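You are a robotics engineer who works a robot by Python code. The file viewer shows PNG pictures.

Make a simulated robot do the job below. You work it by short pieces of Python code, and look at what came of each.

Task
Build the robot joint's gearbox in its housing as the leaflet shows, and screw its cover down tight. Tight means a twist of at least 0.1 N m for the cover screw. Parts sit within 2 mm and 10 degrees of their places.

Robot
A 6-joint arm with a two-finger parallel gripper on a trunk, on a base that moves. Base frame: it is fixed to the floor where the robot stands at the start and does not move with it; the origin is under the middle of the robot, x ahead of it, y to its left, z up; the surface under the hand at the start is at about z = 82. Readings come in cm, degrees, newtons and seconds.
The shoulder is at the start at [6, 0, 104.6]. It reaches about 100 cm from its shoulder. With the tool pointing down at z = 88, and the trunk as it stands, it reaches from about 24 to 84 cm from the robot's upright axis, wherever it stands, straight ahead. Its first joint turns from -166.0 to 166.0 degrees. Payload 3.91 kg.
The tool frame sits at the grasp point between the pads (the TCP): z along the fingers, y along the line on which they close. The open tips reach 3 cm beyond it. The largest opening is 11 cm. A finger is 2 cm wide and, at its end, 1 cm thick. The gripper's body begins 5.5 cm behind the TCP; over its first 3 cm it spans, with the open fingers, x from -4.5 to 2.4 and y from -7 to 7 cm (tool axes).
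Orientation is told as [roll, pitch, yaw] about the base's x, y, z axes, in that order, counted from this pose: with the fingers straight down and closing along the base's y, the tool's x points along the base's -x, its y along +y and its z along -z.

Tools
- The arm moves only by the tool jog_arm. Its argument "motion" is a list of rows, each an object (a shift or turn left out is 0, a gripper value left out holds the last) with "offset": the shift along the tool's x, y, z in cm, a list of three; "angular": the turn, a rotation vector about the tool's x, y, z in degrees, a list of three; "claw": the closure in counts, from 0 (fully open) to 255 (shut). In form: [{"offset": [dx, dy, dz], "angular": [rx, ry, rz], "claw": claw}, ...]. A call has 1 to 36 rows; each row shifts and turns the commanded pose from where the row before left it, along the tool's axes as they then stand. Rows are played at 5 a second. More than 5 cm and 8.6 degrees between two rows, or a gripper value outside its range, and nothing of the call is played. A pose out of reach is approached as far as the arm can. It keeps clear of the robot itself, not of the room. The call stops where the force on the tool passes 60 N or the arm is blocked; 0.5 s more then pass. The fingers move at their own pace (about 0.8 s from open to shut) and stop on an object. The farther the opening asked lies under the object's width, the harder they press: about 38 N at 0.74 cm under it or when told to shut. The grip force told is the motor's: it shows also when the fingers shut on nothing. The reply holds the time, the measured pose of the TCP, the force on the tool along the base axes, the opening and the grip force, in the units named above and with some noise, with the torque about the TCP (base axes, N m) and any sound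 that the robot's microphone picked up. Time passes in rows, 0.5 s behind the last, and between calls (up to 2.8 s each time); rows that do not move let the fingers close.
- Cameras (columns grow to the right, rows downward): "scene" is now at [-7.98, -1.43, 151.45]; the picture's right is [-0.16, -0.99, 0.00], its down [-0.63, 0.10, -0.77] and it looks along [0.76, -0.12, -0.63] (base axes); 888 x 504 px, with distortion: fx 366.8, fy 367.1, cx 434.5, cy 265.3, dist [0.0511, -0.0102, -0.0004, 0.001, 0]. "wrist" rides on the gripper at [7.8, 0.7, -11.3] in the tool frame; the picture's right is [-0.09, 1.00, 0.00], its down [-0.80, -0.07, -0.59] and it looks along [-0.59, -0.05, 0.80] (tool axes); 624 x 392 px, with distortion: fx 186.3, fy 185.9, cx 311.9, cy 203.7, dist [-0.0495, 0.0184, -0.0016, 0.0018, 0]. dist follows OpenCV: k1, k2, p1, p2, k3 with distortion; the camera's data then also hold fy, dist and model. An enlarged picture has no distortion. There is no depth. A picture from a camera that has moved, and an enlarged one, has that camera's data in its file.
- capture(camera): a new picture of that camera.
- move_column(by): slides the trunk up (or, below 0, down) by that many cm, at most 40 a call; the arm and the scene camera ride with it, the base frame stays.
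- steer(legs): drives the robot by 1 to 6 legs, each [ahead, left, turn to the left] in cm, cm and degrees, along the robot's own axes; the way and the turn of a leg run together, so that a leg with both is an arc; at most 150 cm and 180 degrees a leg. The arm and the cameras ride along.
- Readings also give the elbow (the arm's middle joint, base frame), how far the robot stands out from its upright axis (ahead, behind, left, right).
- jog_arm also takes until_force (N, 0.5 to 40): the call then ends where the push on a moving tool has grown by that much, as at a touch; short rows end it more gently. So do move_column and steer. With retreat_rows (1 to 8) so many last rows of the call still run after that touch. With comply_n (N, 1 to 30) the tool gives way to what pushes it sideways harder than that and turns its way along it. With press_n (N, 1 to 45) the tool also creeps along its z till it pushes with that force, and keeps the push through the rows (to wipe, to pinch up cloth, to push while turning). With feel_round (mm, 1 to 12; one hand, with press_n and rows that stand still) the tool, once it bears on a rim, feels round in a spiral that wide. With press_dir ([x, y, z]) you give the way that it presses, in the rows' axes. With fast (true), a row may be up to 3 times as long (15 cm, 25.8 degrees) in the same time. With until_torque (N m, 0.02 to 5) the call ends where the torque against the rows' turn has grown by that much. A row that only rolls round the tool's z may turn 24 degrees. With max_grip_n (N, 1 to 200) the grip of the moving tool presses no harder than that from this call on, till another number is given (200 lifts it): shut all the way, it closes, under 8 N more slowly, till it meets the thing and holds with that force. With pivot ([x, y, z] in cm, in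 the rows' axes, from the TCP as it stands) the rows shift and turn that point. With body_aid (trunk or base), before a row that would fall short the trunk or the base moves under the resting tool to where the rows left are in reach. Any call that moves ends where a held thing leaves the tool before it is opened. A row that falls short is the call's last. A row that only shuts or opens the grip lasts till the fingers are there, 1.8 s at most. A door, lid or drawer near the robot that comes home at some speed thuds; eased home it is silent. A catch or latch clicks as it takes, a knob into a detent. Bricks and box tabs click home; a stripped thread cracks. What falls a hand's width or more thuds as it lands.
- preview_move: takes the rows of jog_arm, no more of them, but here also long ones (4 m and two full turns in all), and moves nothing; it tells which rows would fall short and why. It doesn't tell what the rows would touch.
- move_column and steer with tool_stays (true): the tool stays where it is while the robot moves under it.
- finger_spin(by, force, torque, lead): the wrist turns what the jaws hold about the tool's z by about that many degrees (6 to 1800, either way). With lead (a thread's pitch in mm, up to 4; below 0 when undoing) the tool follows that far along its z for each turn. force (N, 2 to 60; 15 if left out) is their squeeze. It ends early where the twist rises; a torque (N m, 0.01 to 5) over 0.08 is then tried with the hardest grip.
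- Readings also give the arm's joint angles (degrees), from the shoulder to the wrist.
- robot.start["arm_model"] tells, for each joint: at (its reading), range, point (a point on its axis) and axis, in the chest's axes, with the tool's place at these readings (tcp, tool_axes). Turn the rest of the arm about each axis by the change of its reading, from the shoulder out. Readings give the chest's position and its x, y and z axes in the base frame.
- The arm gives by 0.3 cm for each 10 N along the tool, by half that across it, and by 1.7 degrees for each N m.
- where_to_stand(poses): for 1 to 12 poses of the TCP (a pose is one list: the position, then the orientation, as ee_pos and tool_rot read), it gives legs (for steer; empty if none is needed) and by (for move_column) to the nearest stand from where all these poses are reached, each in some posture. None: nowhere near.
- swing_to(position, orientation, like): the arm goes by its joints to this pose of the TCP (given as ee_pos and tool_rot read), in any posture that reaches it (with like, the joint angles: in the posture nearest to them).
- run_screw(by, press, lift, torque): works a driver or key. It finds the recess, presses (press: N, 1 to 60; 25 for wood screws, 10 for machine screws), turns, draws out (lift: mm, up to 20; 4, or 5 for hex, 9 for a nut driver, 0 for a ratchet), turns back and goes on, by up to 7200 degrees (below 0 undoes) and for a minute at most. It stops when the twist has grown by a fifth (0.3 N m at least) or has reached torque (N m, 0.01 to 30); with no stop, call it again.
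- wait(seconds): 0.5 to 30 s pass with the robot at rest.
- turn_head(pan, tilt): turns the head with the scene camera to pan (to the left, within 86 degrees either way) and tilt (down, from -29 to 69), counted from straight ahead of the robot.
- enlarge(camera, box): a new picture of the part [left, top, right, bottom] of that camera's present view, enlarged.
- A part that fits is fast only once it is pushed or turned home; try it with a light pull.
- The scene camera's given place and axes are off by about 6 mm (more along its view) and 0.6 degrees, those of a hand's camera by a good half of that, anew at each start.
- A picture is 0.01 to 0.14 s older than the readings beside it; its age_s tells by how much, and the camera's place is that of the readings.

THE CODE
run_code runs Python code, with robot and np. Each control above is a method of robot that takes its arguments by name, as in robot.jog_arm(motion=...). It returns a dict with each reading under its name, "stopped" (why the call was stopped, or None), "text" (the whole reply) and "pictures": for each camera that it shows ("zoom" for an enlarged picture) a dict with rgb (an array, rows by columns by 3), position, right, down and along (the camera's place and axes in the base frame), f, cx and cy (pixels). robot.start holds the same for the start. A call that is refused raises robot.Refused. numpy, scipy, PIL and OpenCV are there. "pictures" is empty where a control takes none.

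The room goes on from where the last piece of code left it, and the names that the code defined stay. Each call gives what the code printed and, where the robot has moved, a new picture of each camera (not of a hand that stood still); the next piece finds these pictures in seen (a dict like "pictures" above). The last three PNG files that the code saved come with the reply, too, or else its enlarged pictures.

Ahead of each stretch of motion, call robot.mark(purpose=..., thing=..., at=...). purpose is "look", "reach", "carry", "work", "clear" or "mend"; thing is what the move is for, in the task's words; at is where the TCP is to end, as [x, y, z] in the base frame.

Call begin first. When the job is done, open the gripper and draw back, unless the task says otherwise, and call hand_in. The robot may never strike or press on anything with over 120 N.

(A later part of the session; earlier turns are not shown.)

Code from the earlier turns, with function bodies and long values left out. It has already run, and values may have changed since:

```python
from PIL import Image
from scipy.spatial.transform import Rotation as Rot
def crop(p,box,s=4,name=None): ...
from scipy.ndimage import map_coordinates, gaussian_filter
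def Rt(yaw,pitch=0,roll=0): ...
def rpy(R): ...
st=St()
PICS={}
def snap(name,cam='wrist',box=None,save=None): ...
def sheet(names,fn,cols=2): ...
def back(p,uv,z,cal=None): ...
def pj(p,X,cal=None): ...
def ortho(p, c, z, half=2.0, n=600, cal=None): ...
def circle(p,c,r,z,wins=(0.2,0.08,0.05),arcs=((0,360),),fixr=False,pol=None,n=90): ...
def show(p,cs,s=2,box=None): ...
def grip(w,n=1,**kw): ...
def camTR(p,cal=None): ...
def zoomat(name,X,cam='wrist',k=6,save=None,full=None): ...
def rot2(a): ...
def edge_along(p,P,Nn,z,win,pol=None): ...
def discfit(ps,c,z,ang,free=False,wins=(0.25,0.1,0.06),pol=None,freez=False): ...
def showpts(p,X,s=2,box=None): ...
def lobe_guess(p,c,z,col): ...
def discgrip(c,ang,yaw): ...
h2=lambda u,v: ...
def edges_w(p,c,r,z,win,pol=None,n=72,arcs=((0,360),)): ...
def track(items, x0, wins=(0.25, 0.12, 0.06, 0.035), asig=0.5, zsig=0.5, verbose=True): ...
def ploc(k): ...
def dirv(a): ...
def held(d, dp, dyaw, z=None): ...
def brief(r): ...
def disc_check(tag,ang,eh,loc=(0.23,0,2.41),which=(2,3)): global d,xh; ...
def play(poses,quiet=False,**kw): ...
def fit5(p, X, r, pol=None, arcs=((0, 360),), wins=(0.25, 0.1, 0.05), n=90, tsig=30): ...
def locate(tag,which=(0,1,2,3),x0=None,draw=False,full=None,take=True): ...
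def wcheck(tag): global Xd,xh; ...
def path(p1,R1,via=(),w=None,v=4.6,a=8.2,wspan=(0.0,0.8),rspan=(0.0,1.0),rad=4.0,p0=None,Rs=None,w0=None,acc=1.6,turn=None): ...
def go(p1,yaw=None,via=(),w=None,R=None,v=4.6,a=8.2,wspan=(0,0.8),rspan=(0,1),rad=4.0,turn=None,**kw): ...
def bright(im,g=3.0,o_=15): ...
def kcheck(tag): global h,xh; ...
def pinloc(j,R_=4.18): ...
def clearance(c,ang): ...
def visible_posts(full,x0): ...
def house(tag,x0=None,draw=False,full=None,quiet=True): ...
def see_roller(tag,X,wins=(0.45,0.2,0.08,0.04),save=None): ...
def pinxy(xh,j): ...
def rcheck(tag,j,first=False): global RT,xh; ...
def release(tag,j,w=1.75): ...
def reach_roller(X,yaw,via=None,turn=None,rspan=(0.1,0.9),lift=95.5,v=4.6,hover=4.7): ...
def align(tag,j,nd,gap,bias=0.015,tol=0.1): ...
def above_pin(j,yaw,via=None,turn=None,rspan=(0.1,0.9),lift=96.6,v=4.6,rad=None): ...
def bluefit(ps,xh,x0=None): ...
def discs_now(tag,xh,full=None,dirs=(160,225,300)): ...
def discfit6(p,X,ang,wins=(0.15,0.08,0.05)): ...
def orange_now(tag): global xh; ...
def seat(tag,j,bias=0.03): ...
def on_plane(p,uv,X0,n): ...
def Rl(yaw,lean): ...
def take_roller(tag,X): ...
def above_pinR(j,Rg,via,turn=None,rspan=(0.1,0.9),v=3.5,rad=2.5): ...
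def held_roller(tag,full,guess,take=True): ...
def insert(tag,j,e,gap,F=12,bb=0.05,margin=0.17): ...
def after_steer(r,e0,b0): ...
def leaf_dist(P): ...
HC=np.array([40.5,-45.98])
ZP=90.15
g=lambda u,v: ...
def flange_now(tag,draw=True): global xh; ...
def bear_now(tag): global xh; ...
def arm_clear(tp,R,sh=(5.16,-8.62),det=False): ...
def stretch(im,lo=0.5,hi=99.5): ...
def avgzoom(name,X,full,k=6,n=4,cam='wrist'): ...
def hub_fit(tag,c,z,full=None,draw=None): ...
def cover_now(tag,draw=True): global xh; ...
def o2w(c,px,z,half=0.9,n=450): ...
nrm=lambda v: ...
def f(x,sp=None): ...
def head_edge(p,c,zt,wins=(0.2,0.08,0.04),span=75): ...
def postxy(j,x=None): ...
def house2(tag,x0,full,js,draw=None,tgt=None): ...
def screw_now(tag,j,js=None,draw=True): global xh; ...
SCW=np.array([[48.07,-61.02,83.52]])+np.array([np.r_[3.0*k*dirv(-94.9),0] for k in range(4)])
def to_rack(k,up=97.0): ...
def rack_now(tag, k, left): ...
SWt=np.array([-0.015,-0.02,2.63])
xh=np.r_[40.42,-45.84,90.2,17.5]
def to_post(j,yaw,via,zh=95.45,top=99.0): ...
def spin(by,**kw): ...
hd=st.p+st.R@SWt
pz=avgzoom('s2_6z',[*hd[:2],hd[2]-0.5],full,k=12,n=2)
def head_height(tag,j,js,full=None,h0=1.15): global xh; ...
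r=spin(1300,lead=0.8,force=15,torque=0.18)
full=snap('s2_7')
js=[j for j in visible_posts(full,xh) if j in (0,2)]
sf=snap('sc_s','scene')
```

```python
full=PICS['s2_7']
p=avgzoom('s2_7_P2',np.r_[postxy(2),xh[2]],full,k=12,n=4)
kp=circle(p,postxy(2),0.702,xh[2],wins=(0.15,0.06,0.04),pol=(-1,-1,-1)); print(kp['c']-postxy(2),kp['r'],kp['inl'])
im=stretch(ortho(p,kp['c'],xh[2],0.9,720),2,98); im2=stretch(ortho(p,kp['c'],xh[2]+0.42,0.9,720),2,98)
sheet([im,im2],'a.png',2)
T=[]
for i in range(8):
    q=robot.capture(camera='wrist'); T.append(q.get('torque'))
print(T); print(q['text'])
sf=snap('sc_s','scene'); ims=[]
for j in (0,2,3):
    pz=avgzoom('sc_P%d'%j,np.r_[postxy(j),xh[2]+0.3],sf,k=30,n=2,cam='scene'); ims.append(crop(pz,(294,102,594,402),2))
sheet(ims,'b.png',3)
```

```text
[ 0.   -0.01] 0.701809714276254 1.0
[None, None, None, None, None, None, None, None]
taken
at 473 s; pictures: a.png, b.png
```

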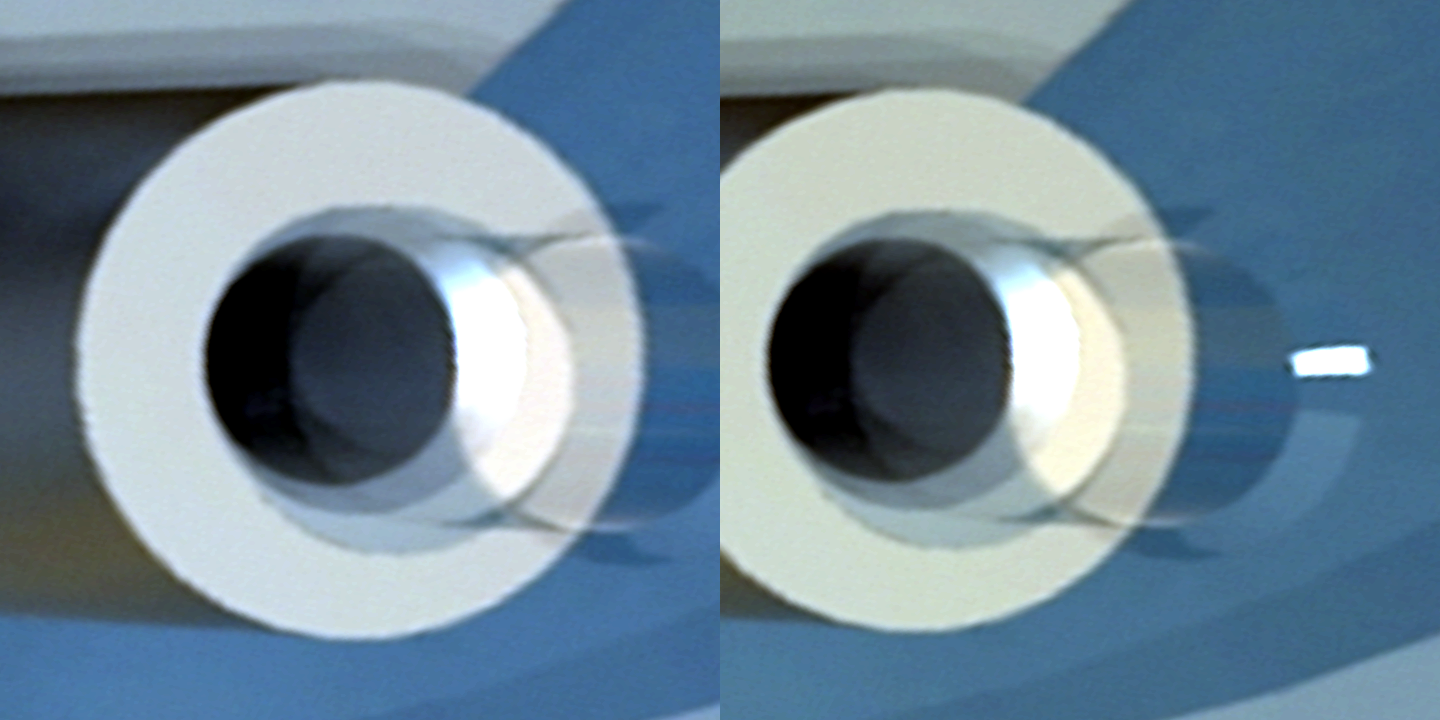

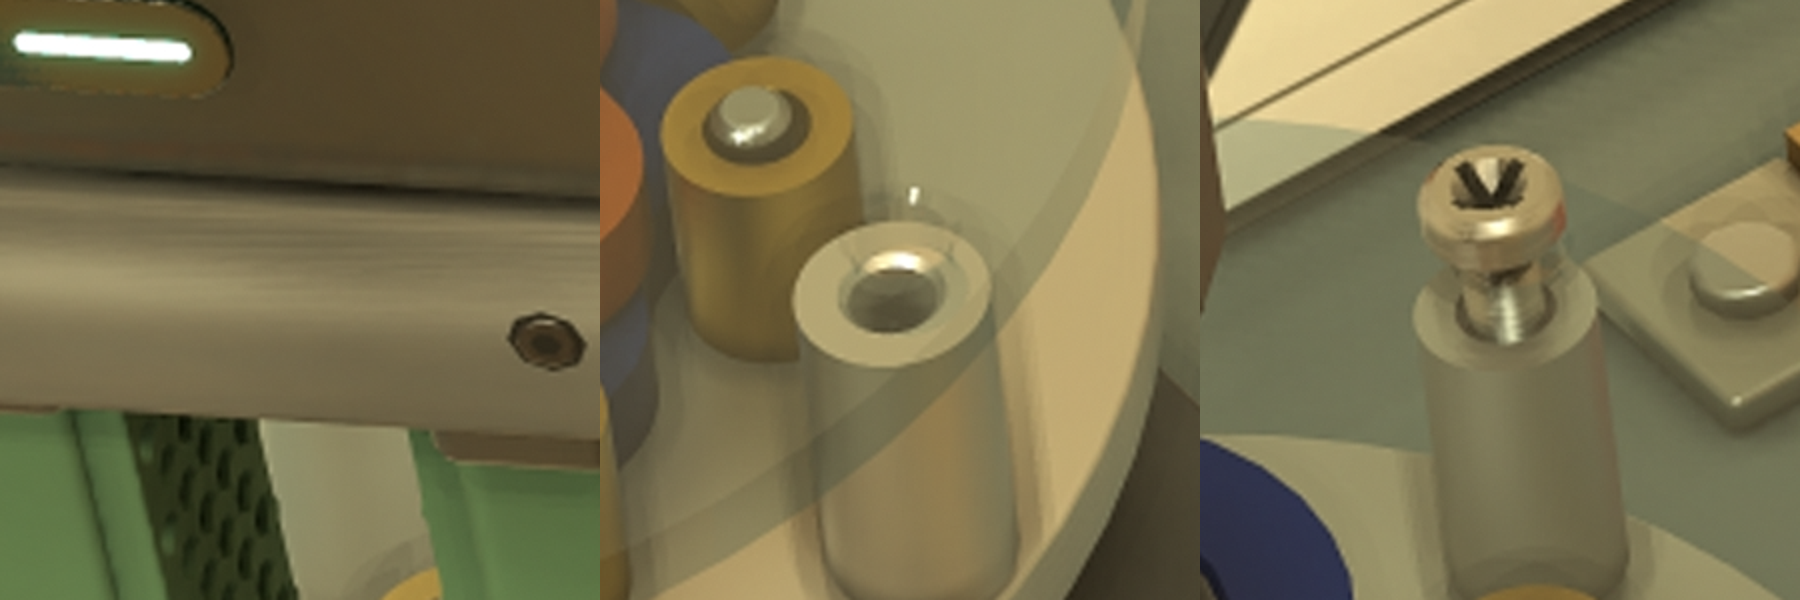

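```python
def cross_angle(p,c,z):
    # direction of the recess's arm ends on the head's top face, degrees mod 90
    if '_g' not in p: p['_g']=gaussian_filter(p['rgb'].astype(float),(0.8,0.8,0))
    a=np.radians(np.arange(0,360,1.0)); uv=pj(p,np.c_[c[0]+0.305*np.cos(a),c[1]+0.305*np.sin(a),np.full(360,z)])
    I=map_coordinates(p['_g'].mean(2),[uv[:,1],uv[:,0]],order=1); w=np.clip(np.median(I)-I,0,None)
    return np.degrees(np.angle((w*np.exp(4j*a)).sum()))/4%90
def top_fit(p,c,z):
    return circle(p,c,0.435,z,wins=(0.06,0.04,0.03),fixr=True)
pz=PICS['s2_7z']; c=postxy(1)+[-0.02,-0.06]; kt=top_fit(pz,c,xh[2]+0.95); a0=cross_angle(pz,kt['c'],xh[2]+0.95); print('cross before',a0,kt['c']-c)
st.R=Rt(-50.1,0.6,0.0)
piv=st.p+st.R@np.array([0,0,2.85]); Rn=Rt(-50.1); q=piv-Rn@np.array([0,0,2.85])+[0,0,-0.11]
r=play([(q,Rn,1.7),(q,Rn,0.0)],max_grip_n=200)
full=snap('s2_8'); pz=avgzoom('s2_8z',[*c,xh[2]+0.6],full,k=12,n=2); Image.fromarray(pz['rgb']).resize((1248,776),Image.BICUBIC).save('b.png')
sf=snap('sc_s','scene'); zoomat('sc_s1',[*postxy(1),91.0],'scene',k=30,full=sf,save='c.png');
```

```text
cross before 18.012375495039272 [0.   0.01]
t 473.4 pos [38.7, -40.06, 94.07] rot [0.1, 0.0, -50.1] F [-1.3, -1.4, 0.7] T [-0.01, 0.02, 0.03] w 0.9 g 37.9 stop 
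    cmd [ 38.54 -39.92  93.84] [  0.    0.  -50.1] err [ 0.16 -0.14  0.23]
at 473 s; pictures: scene, wrist, b.png, c.png
```

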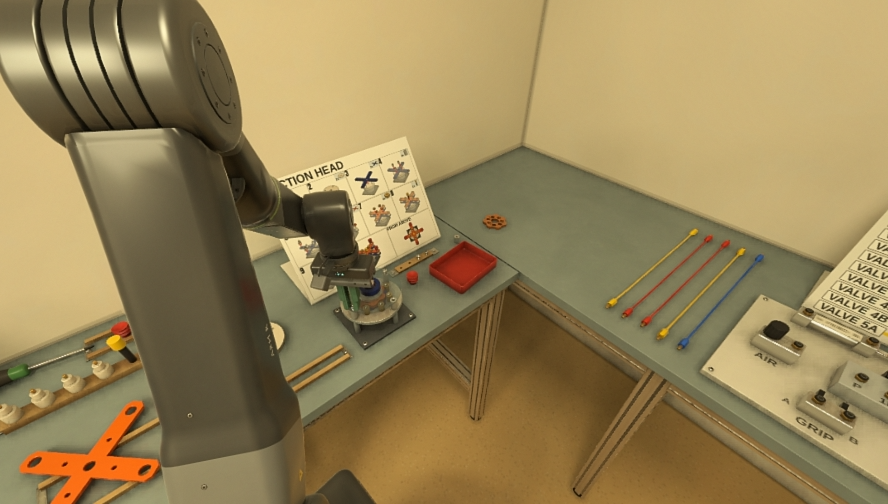

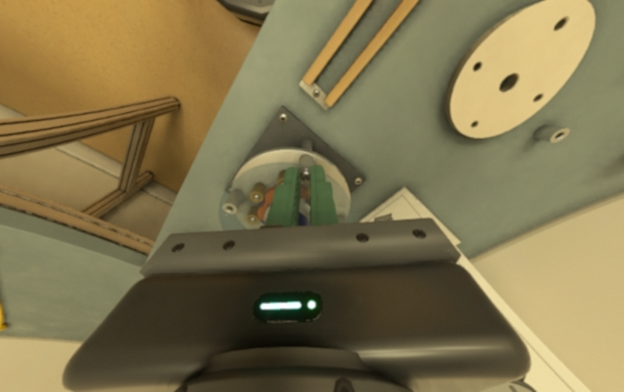

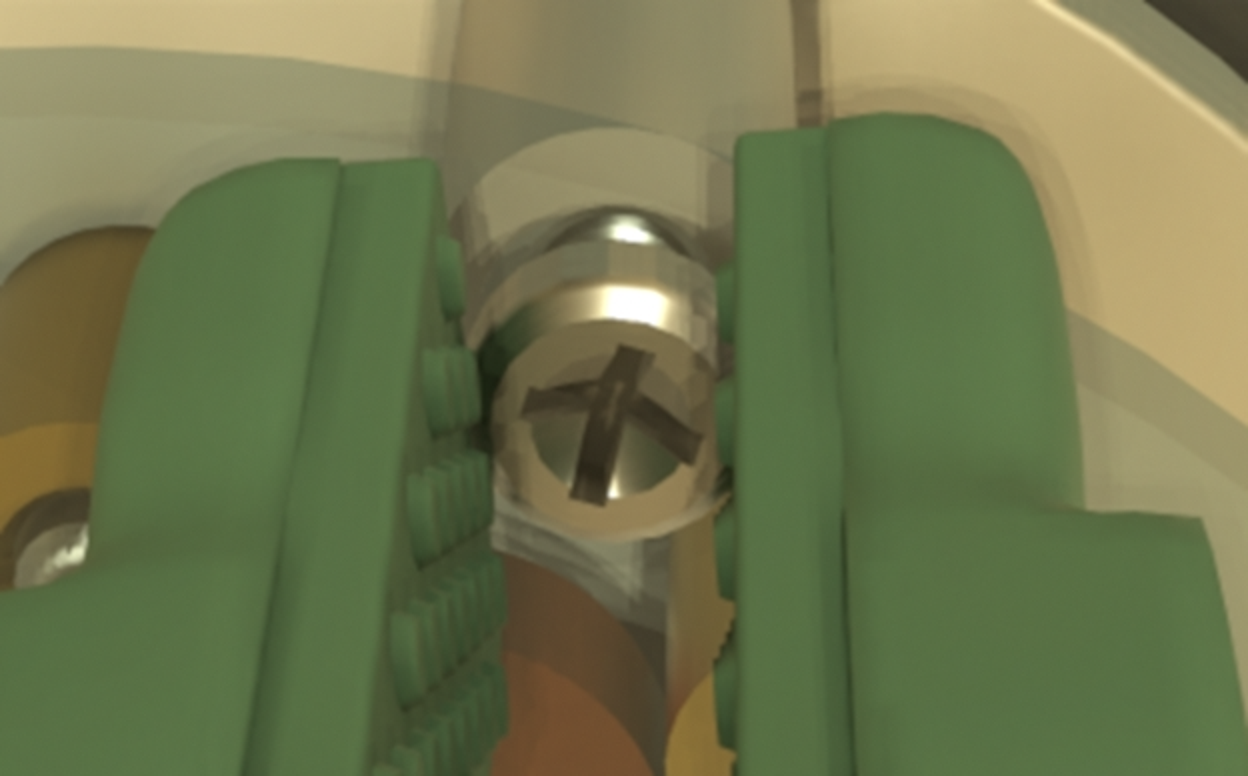

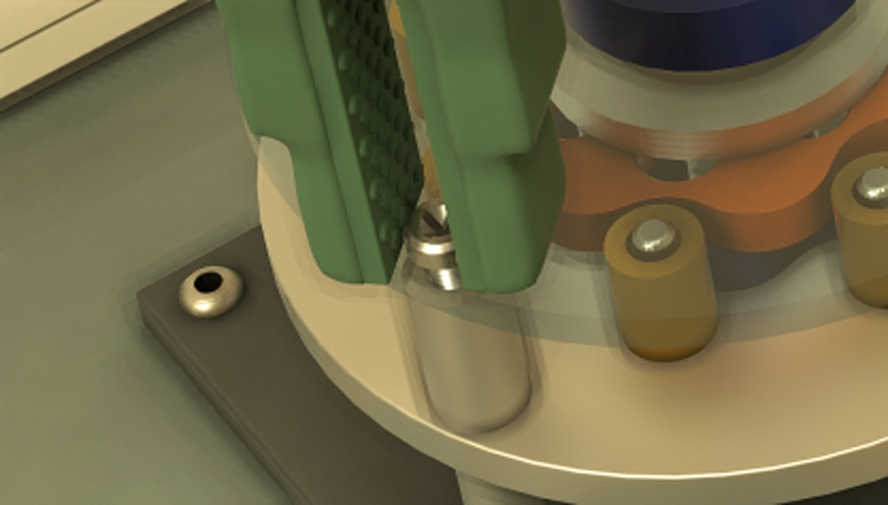

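```python
def twist(deg,step=5.0,**kw):
    y0=rpy(st.R)[2]; n=int(np.ceil(abs(deg)/step))
    return play([(st.p.copy(),Rt(y0-deg*(i+1)/n),None) for i in range(n)],**kw)
def cross_now(tag,c0,z):
    full=snap(tag); pz=avgzoom(tag+'z',[*c0,z-0.3],full,k=12,n=2)
    kt=circle(pz,c0,0.435,z,wins=(0.12,0.06,0.04),fixr=True); a=cross_angle(pz,kt['c'],z)+(st.r['tool_rot'][2]-rpy(st.R)[2]+180)%360-180
    print('   cross',round(a,1),kt['c']-c0,round(kt['inl'],2)); return a,kt,show(pz,[kt],1)
zt=xh[2]+0.95; c0=back(PICS['s2_8z'],np.array([612,427])/2,zt)[0,:2]; print(c0-st.p[:2])
ims=[]
a,kt,im=cross_now('s2_8',c0,zt); ims.append(im)
for i in range(2):
    r=twist(15,until_torque=0.28); a,kt,im=cross_now('s2_9%d'%i,c0,zt); ims.append(im)
    if r['stopped']: break
sheet(ims,'a.png',3)
```

```text
[-0.02  0.02]
   cross 20.1 [ 0. -0.] 0.61
t 474.4 pos [38.7, -40.07, 94.07] rot [0.1, 0.2, -65.2] F [-1.0, 0.2, 2.4] T [0.01, 0.04, 0.08] w 0.9 g 37.6 stop 
    cmd [ 38.54 -39.92  93.84] [  0.    0.  -65.1] err [ 0.16 -0.15  0.23]
   cross 6.2 [0.01 0.01] 0.69
t 475.3 pos [38.71, -40.04, 94.09] rot [-0.3, 0.2, -80.1] F [-2.4, -2.3, 2.7] T [-0.01, 0.02, 0.08] w 0.91 g 38.0 stop 
    cmd [ 38.54 -39.92  93.84] [  0.    0.  -80.1] err [ 0.17 -0.12  0.25]
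   cross 89.6 [ 0.01 -0.01] 0.66
at 475 s; pictures: scene, wrist, a.png
```

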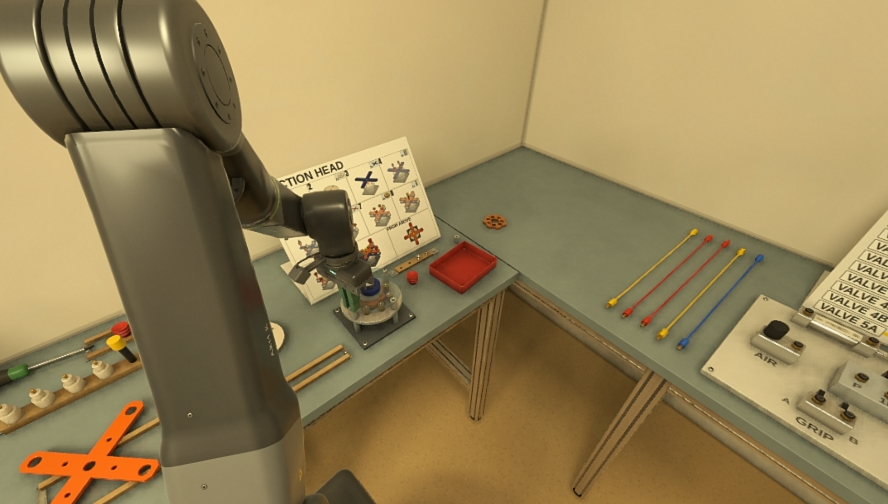

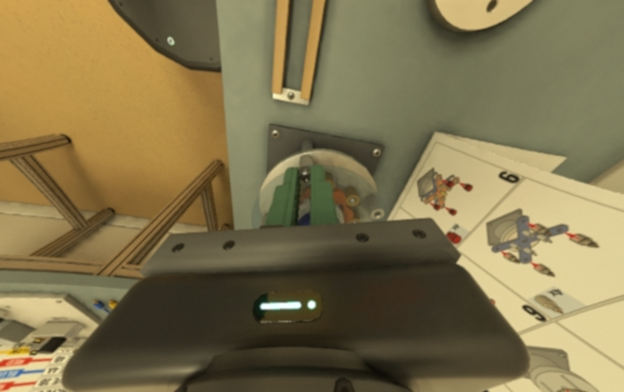

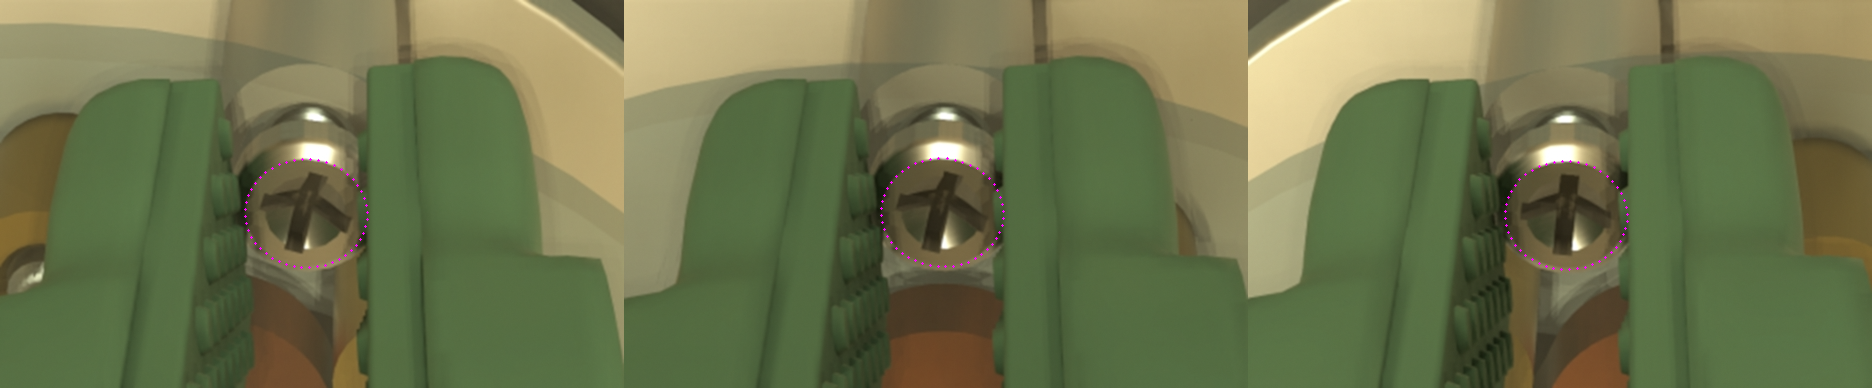

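```python
for i in range(4):
    q=robot.wait(seconds=0.5); print(q['time_s'],q['torque'],q['ft_force'],q['tool_rot'])
st.r=q
a,kt,im=cross_now('s2_10',c0,zt)
```

```text
475.8 [-0.06, -0.01, 0.08] [-2.9, -1.1, 2.3] [-0.4, 0.2, -80.3]
476.3 [-0.1, 0.05, 0.05] [-2.7, -2.2, 2.3] [-0.4, 0.2, -80.3]
476.8 [-0.04, 0.02, -0.01] [-2.0, -2.2, 2.5] [-0.4, 0.2, -80.3]
477.3 [-0.05, 0.06, 0.04] [-3.1, -2.1, 1.8] [-0.4, 0.2, -80.3]
   cross 89.8 [ 0.01 -0.01] 0.7
at 477 s; pictures: scene, wrist, 1192_zoom.png, 1193_zoom.png
```

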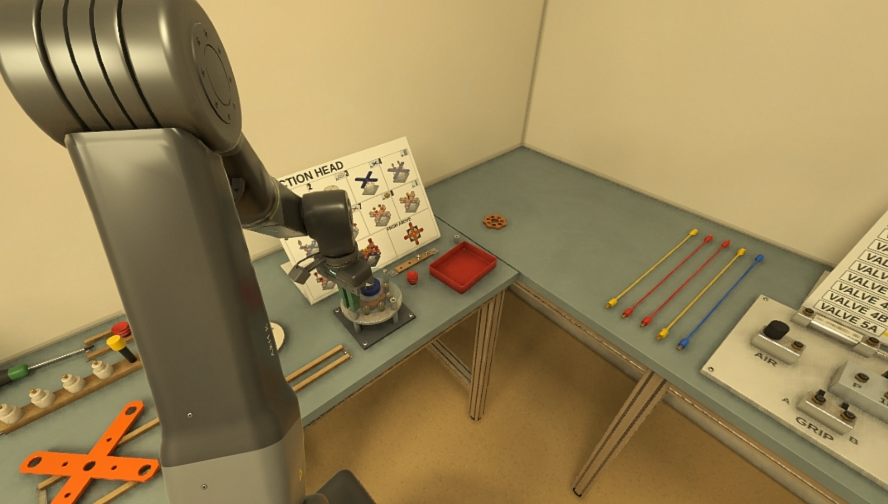

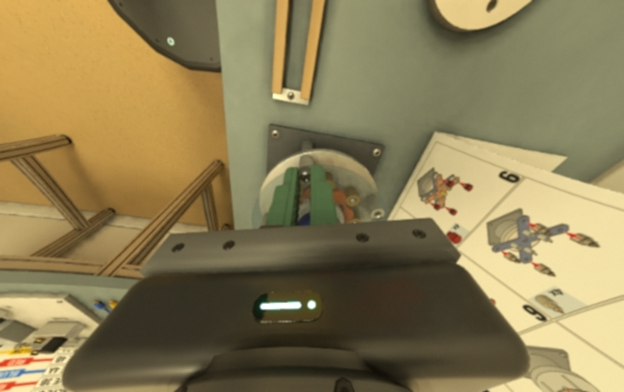

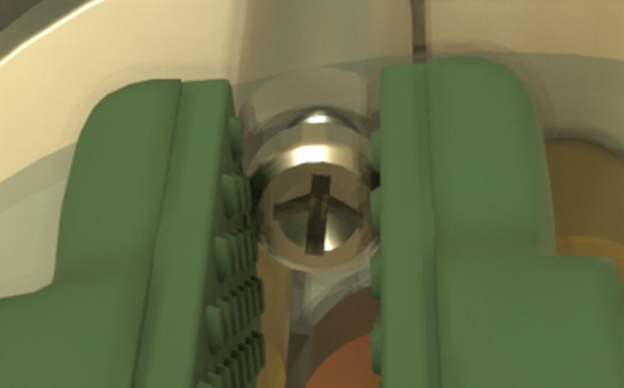

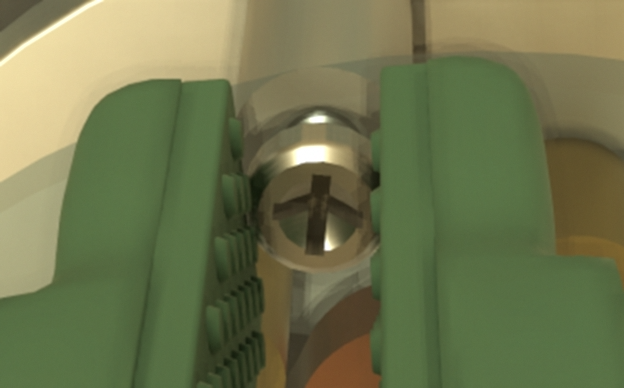

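```python
r=twist(36,step=6,until_torque=0.14)
print(r['stopped'])
a,kt,im=cross_now('s2_11',c0,zt); im.save('a.png')
```

```text
t 479.3 pos [38.71, -40.04, 94.22] rot [0.1, 0.1, -116.1] F [-0.2, 1.7, 2.0] T [-0.01, -0.05, 0.08] w 0.87 g 38.1 stop 
    cmd [ 38.54 -39.92  93.84] [   0.     0.  -116.1] err [ 0.17 -0.12  0.38]
None
   cross 85.4 [ 0.01 -0.03] 0.62
at 479 s; pictures: scene, wrist, a.png
```

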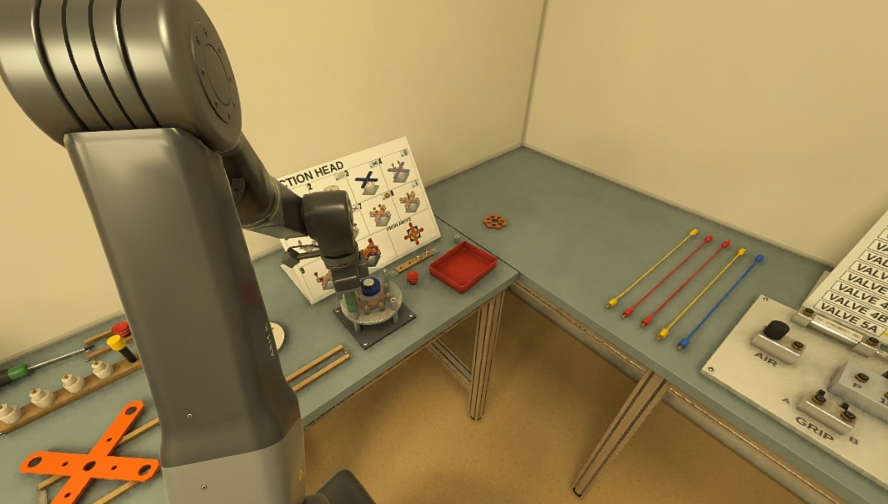

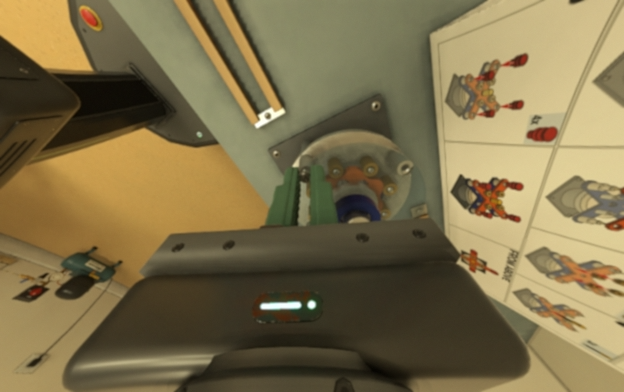

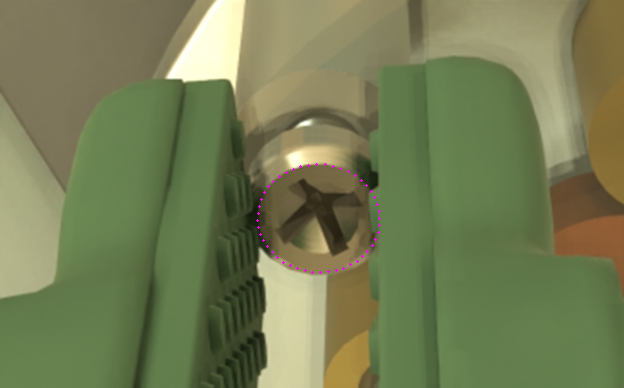

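```python
p0=st.p.copy()
P=[(p0,st.R.copy(),1.7)]+[(p0,Rt(-116.1+23.7*(i+1)),1.7) for i in range(3)]
r=play(P)
r=go(st.p+[0,0,-0.45],v=0.1,until_force=2.5)
full=snap('s2_12'); js=[j for j in visible_posts(full,xh) if j in (0,2)]; print(js)
h=head_height('s2_12',1,js,full=full)
```

```text
t 481.2 pos [38.67, -40.03, 94.05] rot [0.1, 0.1, -44.9] F [0.9, 1.0, 0.0] T [-0.01, -0.01, 0.0] w 1.69 g 0.0 stop 
    cmd [ 38.54 -39.92  93.84] [  0.   0. -45.] err [ 0.13 -0.11  0.21]
t 482.4 pos [38.66, -40.06, 94.06] rot [0.0, 0.1, -45.0] F [-0.5, 1.0, -0.6] T [0.0, -0.01, 0.01] w 1.69 g 0.2 stop stopped in row 3: the force on the tool changed by as much as was asked; the commanded pose now lies on the row's line, as far along as the tool got
    cmd [ 38.54 -39.92  94.06] [  0.   0. -45.] err [ 0.12 -0.14  0.  ]
[2]
 fit [40.484, -45.887, 90.269, 17.763] inl [1.0]
post seen minus model [ 0.01 -0.02] | post minus axis [ 0.05 -0.05] | head top over post 1.00 | fingertips over cover 0.24
at 482 s; pictures: scene, wrist, a.png, b.png
```

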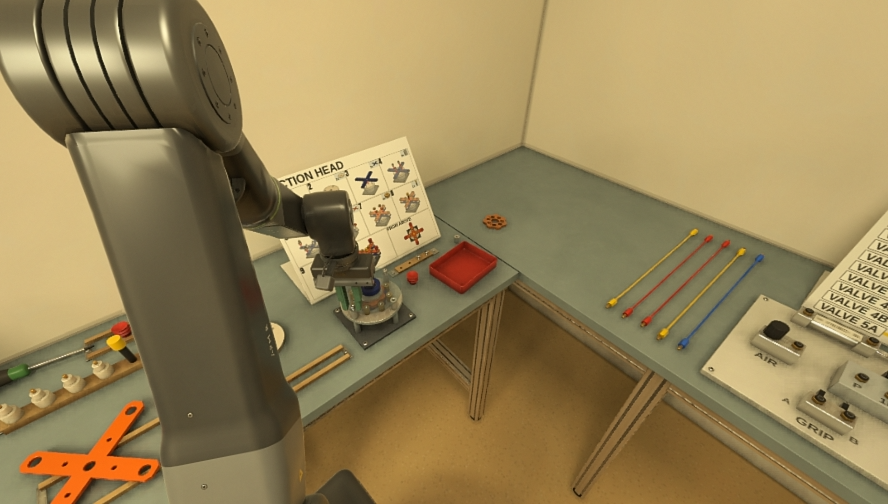

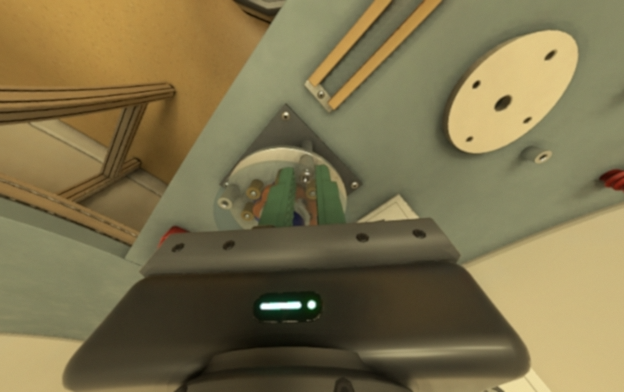

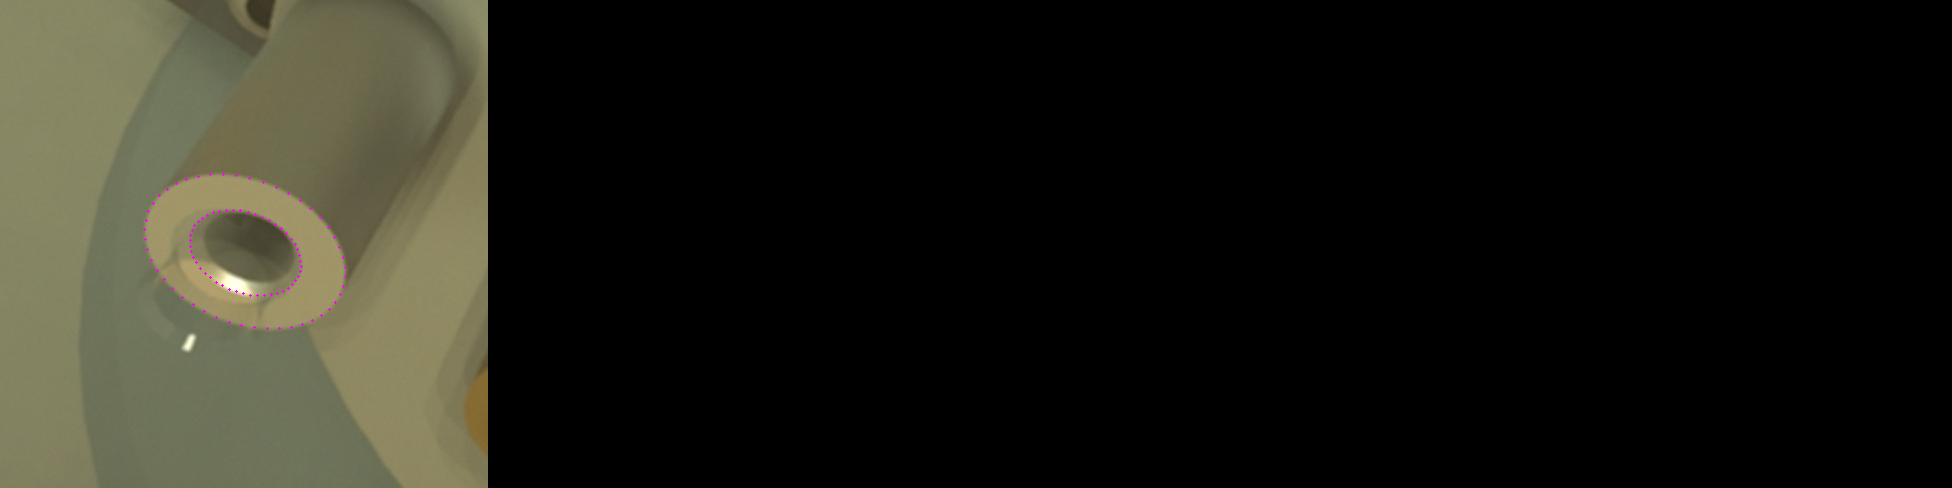

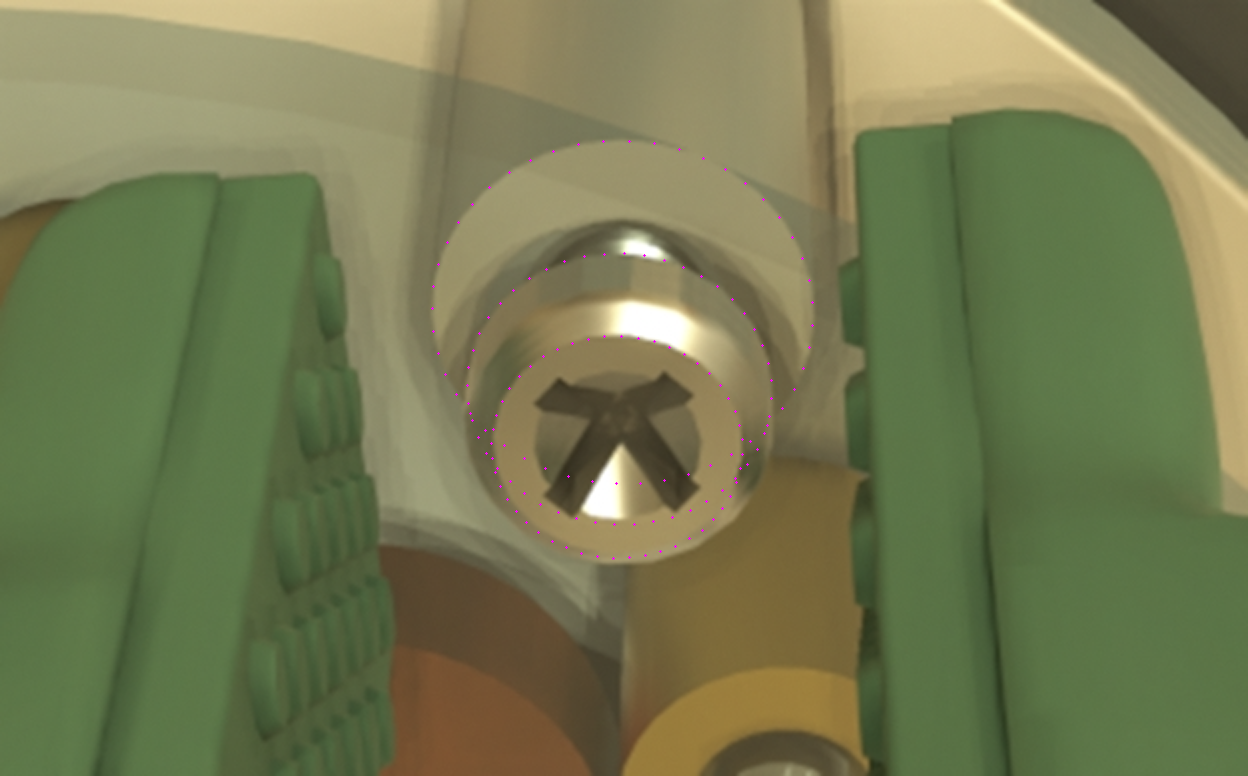

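```python
zt=xh[2]+1.0; c0=back(PICS['s2_12z'],np.array([618,446])/2,zt)[0,:2]
a,kt,im0=cross_now('s2_12b',c0,zt)
r=grip(0.0,max_grip_n=200)
r=twist(30,step=6,until_torque=0.12)
print(r['stopped'])
a,kt,im=cross_now('s2_13',c0,zt); sheet([im0,im],'a.png',2)
```

```text
cross 88.7 [-0. -0.] 0.81
t 483.1 pos [38.68, -40.06, 94.06] rot [0.1, 0.2, -45.0] F [0.7, 0.9, 2.8] T [-0.04, -0.01, 0.05] w 0.96 g 38.1 stop 
    mean force: [0.59, 0.84, 1.16]
    cmd [ 38.54 -39.92  94.06] [  0.   0. -45.] err [ 0.14 -0.14  0.  ]
t 484.9 pos [38.66, -40.06, 94.06] rot [0.2, 0.3, -75.3] F [-0.1, 1.0, 2.4] T [0.0, 0.01, 0.05] w 0.95 g 38.4 stop 
    cmd [ 38.54 -39.92  94.06] [  0.   0. -75.] err [ 0.12 -0.14  0.  ]
None
   cross 88.1 [-0.05 -0.03] 0.83
at 485 s; pictures: scene, wrist, a.png
```

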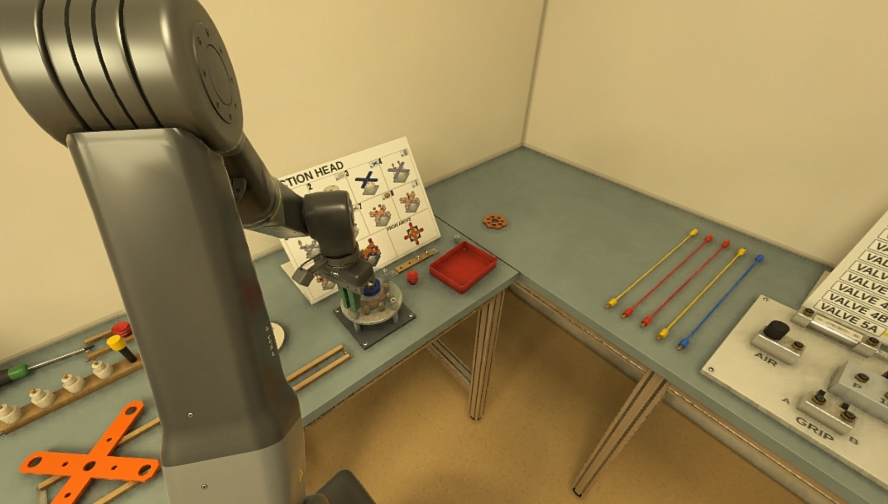

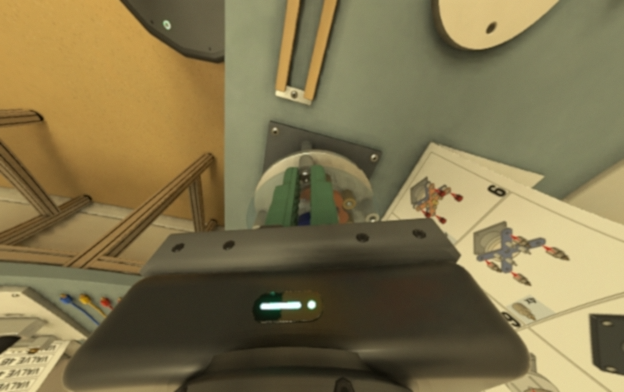

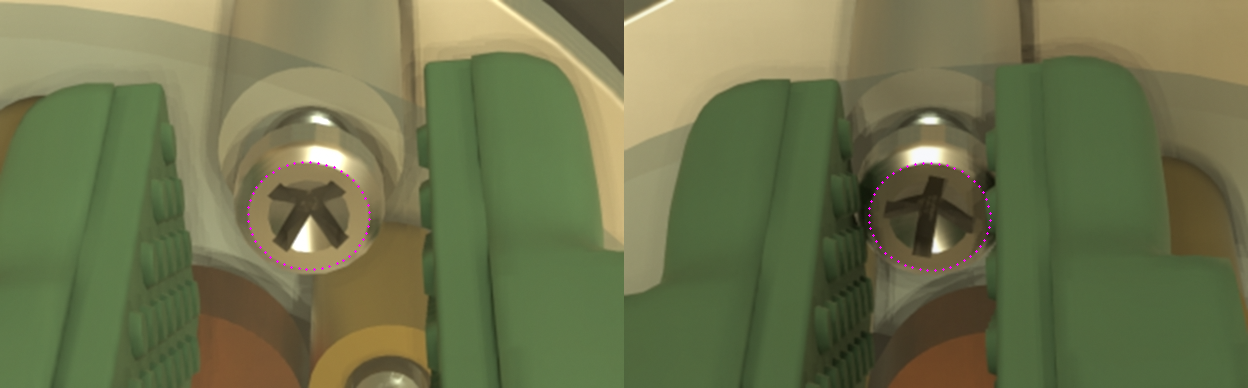

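```python
def base_torque(n=8):
    T=[]
    for i in range(n):
        q=robot.wait(seconds=0.5); T.append(q['torque'][2])
    st.r=q; print('Tz',T,'mean of last',np.mean(T[-6:]).round(3),'F',q['ft_force']); return np.mean(T[-6:])
b=base_torque(10)
r=twist(18,step=3,until_torque=0.08)
print(r['stopped'])
```

```text
Tz [0.04, 0.03, -0.01, -0.02, 0.02, 0.01, 0.02, 0.0, 0.01, -0.03] mean of last 0.005 F [0.0, 0.7, 1.8]
t 490.7 pos [38.67, -40.08, 94.05] rot [0.0, 0.3, -76.1] F [-0.3, 0.7, -0.1] T [-0.03, -0.02, 0.04] w 0.95 g 37.9 stop stopped in row 2: the torque grew by the amount asked; the commanded pose is now the measured one
    cmd [ 38.67 -40.08  94.05] [  0.    0.3 -76.1] err [0. 0. 0.]
stopped in row 2: the torque grew by the amount asked; the commanded pose is now the measured one
at 491 s; pictures: scene, wrist
```

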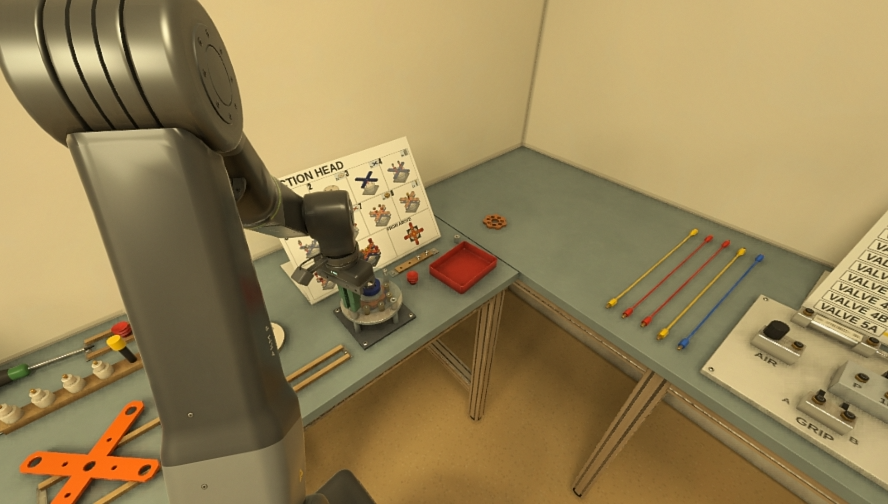

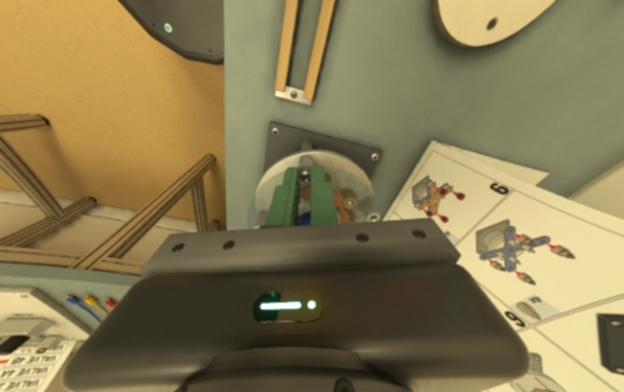

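```python
def twist(deg,step=5.0,**kw):
    n=int(np.ceil(abs(deg)/step)); R0_=st.R.copy()
    return play([(st.p.copy(),R0_@Rot.from_euler('z',deg*(i+1)/n,degrees=True).as_matrix(),None) for i in range(n)],**kw)
b=base_torque(6)
r=twist(15,step=3,until_torque=0.11)
print(r['stopped'])
```

```text
Tz [0.0, 0.02, 0.05, 0.0, 0.03, 0.05] mean of last 0.025 F [-0.1, 0.4, -0.7]
t 495.8 pos [38.68, -40.11, 94.05] rot [-0.1, 0.3, -90.4] F [2.1, -0.5, -0.7] T [-0.01, -0.05, 0.07] w 0.96 g 38.4 stop 
    cmd [ 38.67 -40.08  94.05] [ -0.08   0.29 -91.1 ] err [ 0.01 -0.03  0.  ]
None
at 496 s; pictures: scene, wrist
```

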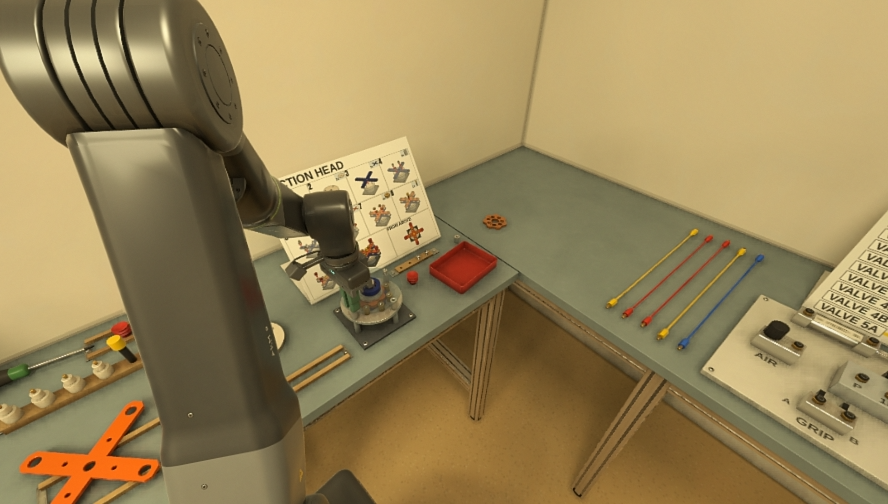

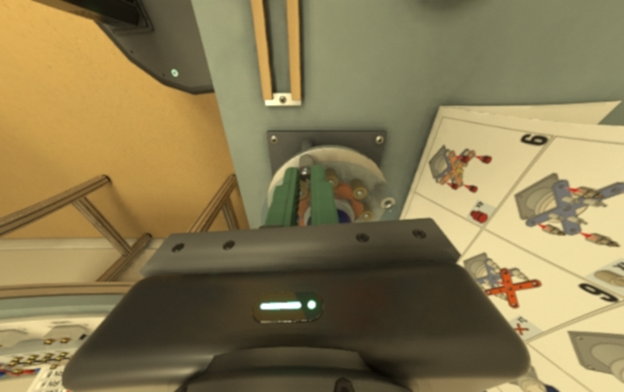

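```python
robot.mark(purpose='clear',thing='cover screw',at=[float(st.p[0]),float(st.p[1]),98.0])
r=grip(1.9)
def to_rack(k,up=98.0,via=None):
    p0=st.p.copy(); y0=rpy(st.R)[2]; y0=y0-360 if y0>135 else y0
    g=np.r_[SCW[k,:2],87.5]
    P=[(p0+[0,0,0.8],st.R.copy(),None)]
    mid=np.r_[g[:2]+[-1.5,5.0],up]
    P+=path(g,Rt(-5),via=[np.r_[p0[:2],up+0.5],mid,np.r_[g[:2],91.0]],p0=p0+[0,0,0.8],w=1.9,rad=2.5,v=3.8,rspan=(0.04,0.85),turn=-5-y0,a=8.4)
    return P
P=to_rack(2)
print([np.round(q,1).tolist() for q,Q,w in P],min(min(arm_clear(q,Q)[:3]) for q,Q,w in P))
robot.mark(purpose='reach',thing='cover screw',at=[*SCW[2,:2],86.0])
r=play(P)
X=rack_now('s3_0',2,[2,3])
sf=snap('sc_s','scene'); zoomat('sc_cv2',[*HC,ZP],'scene',k=10,full=sf,save='b.png');
```

```text
t 496.3 pos [38.52, -40.09, 94.13] rot [-0.1, 0.4, -91.0] F [0.0, -0.2, 0.2] T [0.01, -0.01, 0.02] w 1.85 g 0.1 stop 
    mean force: [1.08, -0.41, -0.42]
    cmd [ 38.67 -40.08  94.05] [ -0.08   0.29 -91.1 ] err [-0.15 -0.01  0.08]
[[38.7, -40.1, 94.8], [38.7, -40.1, 95.8], [38.8, -40.5, 97.7], [39.7, -43.0, 98.4], [40.6, -45.7, 98.4], [41.5, -48.5, 98.3], [42.4, -51.2, 98.2], [43.3, -54.0, 98.2], [44.3, -56.7, 98.1], [45.2, -59.4, 98.1], [46.1, -62.0, 97.3], [46.6, -63.9, 95.3], [47.1, -65.6, 93.0], [47.5, -66.8, 90.4], [47.6, -67.0, 88.5], [47.6, -67.0, 87.5]] 5.7
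t 499.9 pos [47.74, -66.86, 87.5] rot [0.0, -0.1, -4.6] F [-0.2, 0.1, -0.2] T [-0.03, 0.0, 0.01] w 1.85 g 0.0 stop 
    cmd [ 47.56 -67.    87.5 ] [ 0.  0. -5.] err [0.18 0.14 0.  ]
2 [-0.03 -0.26] 1.0
3 [-0.04 -0.25] 1.0
screw [ 47.57 -67.27  83.44] in tool [-0.03 -0.27  4.06]
at 500 s; pictures: scene, wrist, a.png, b.png
```

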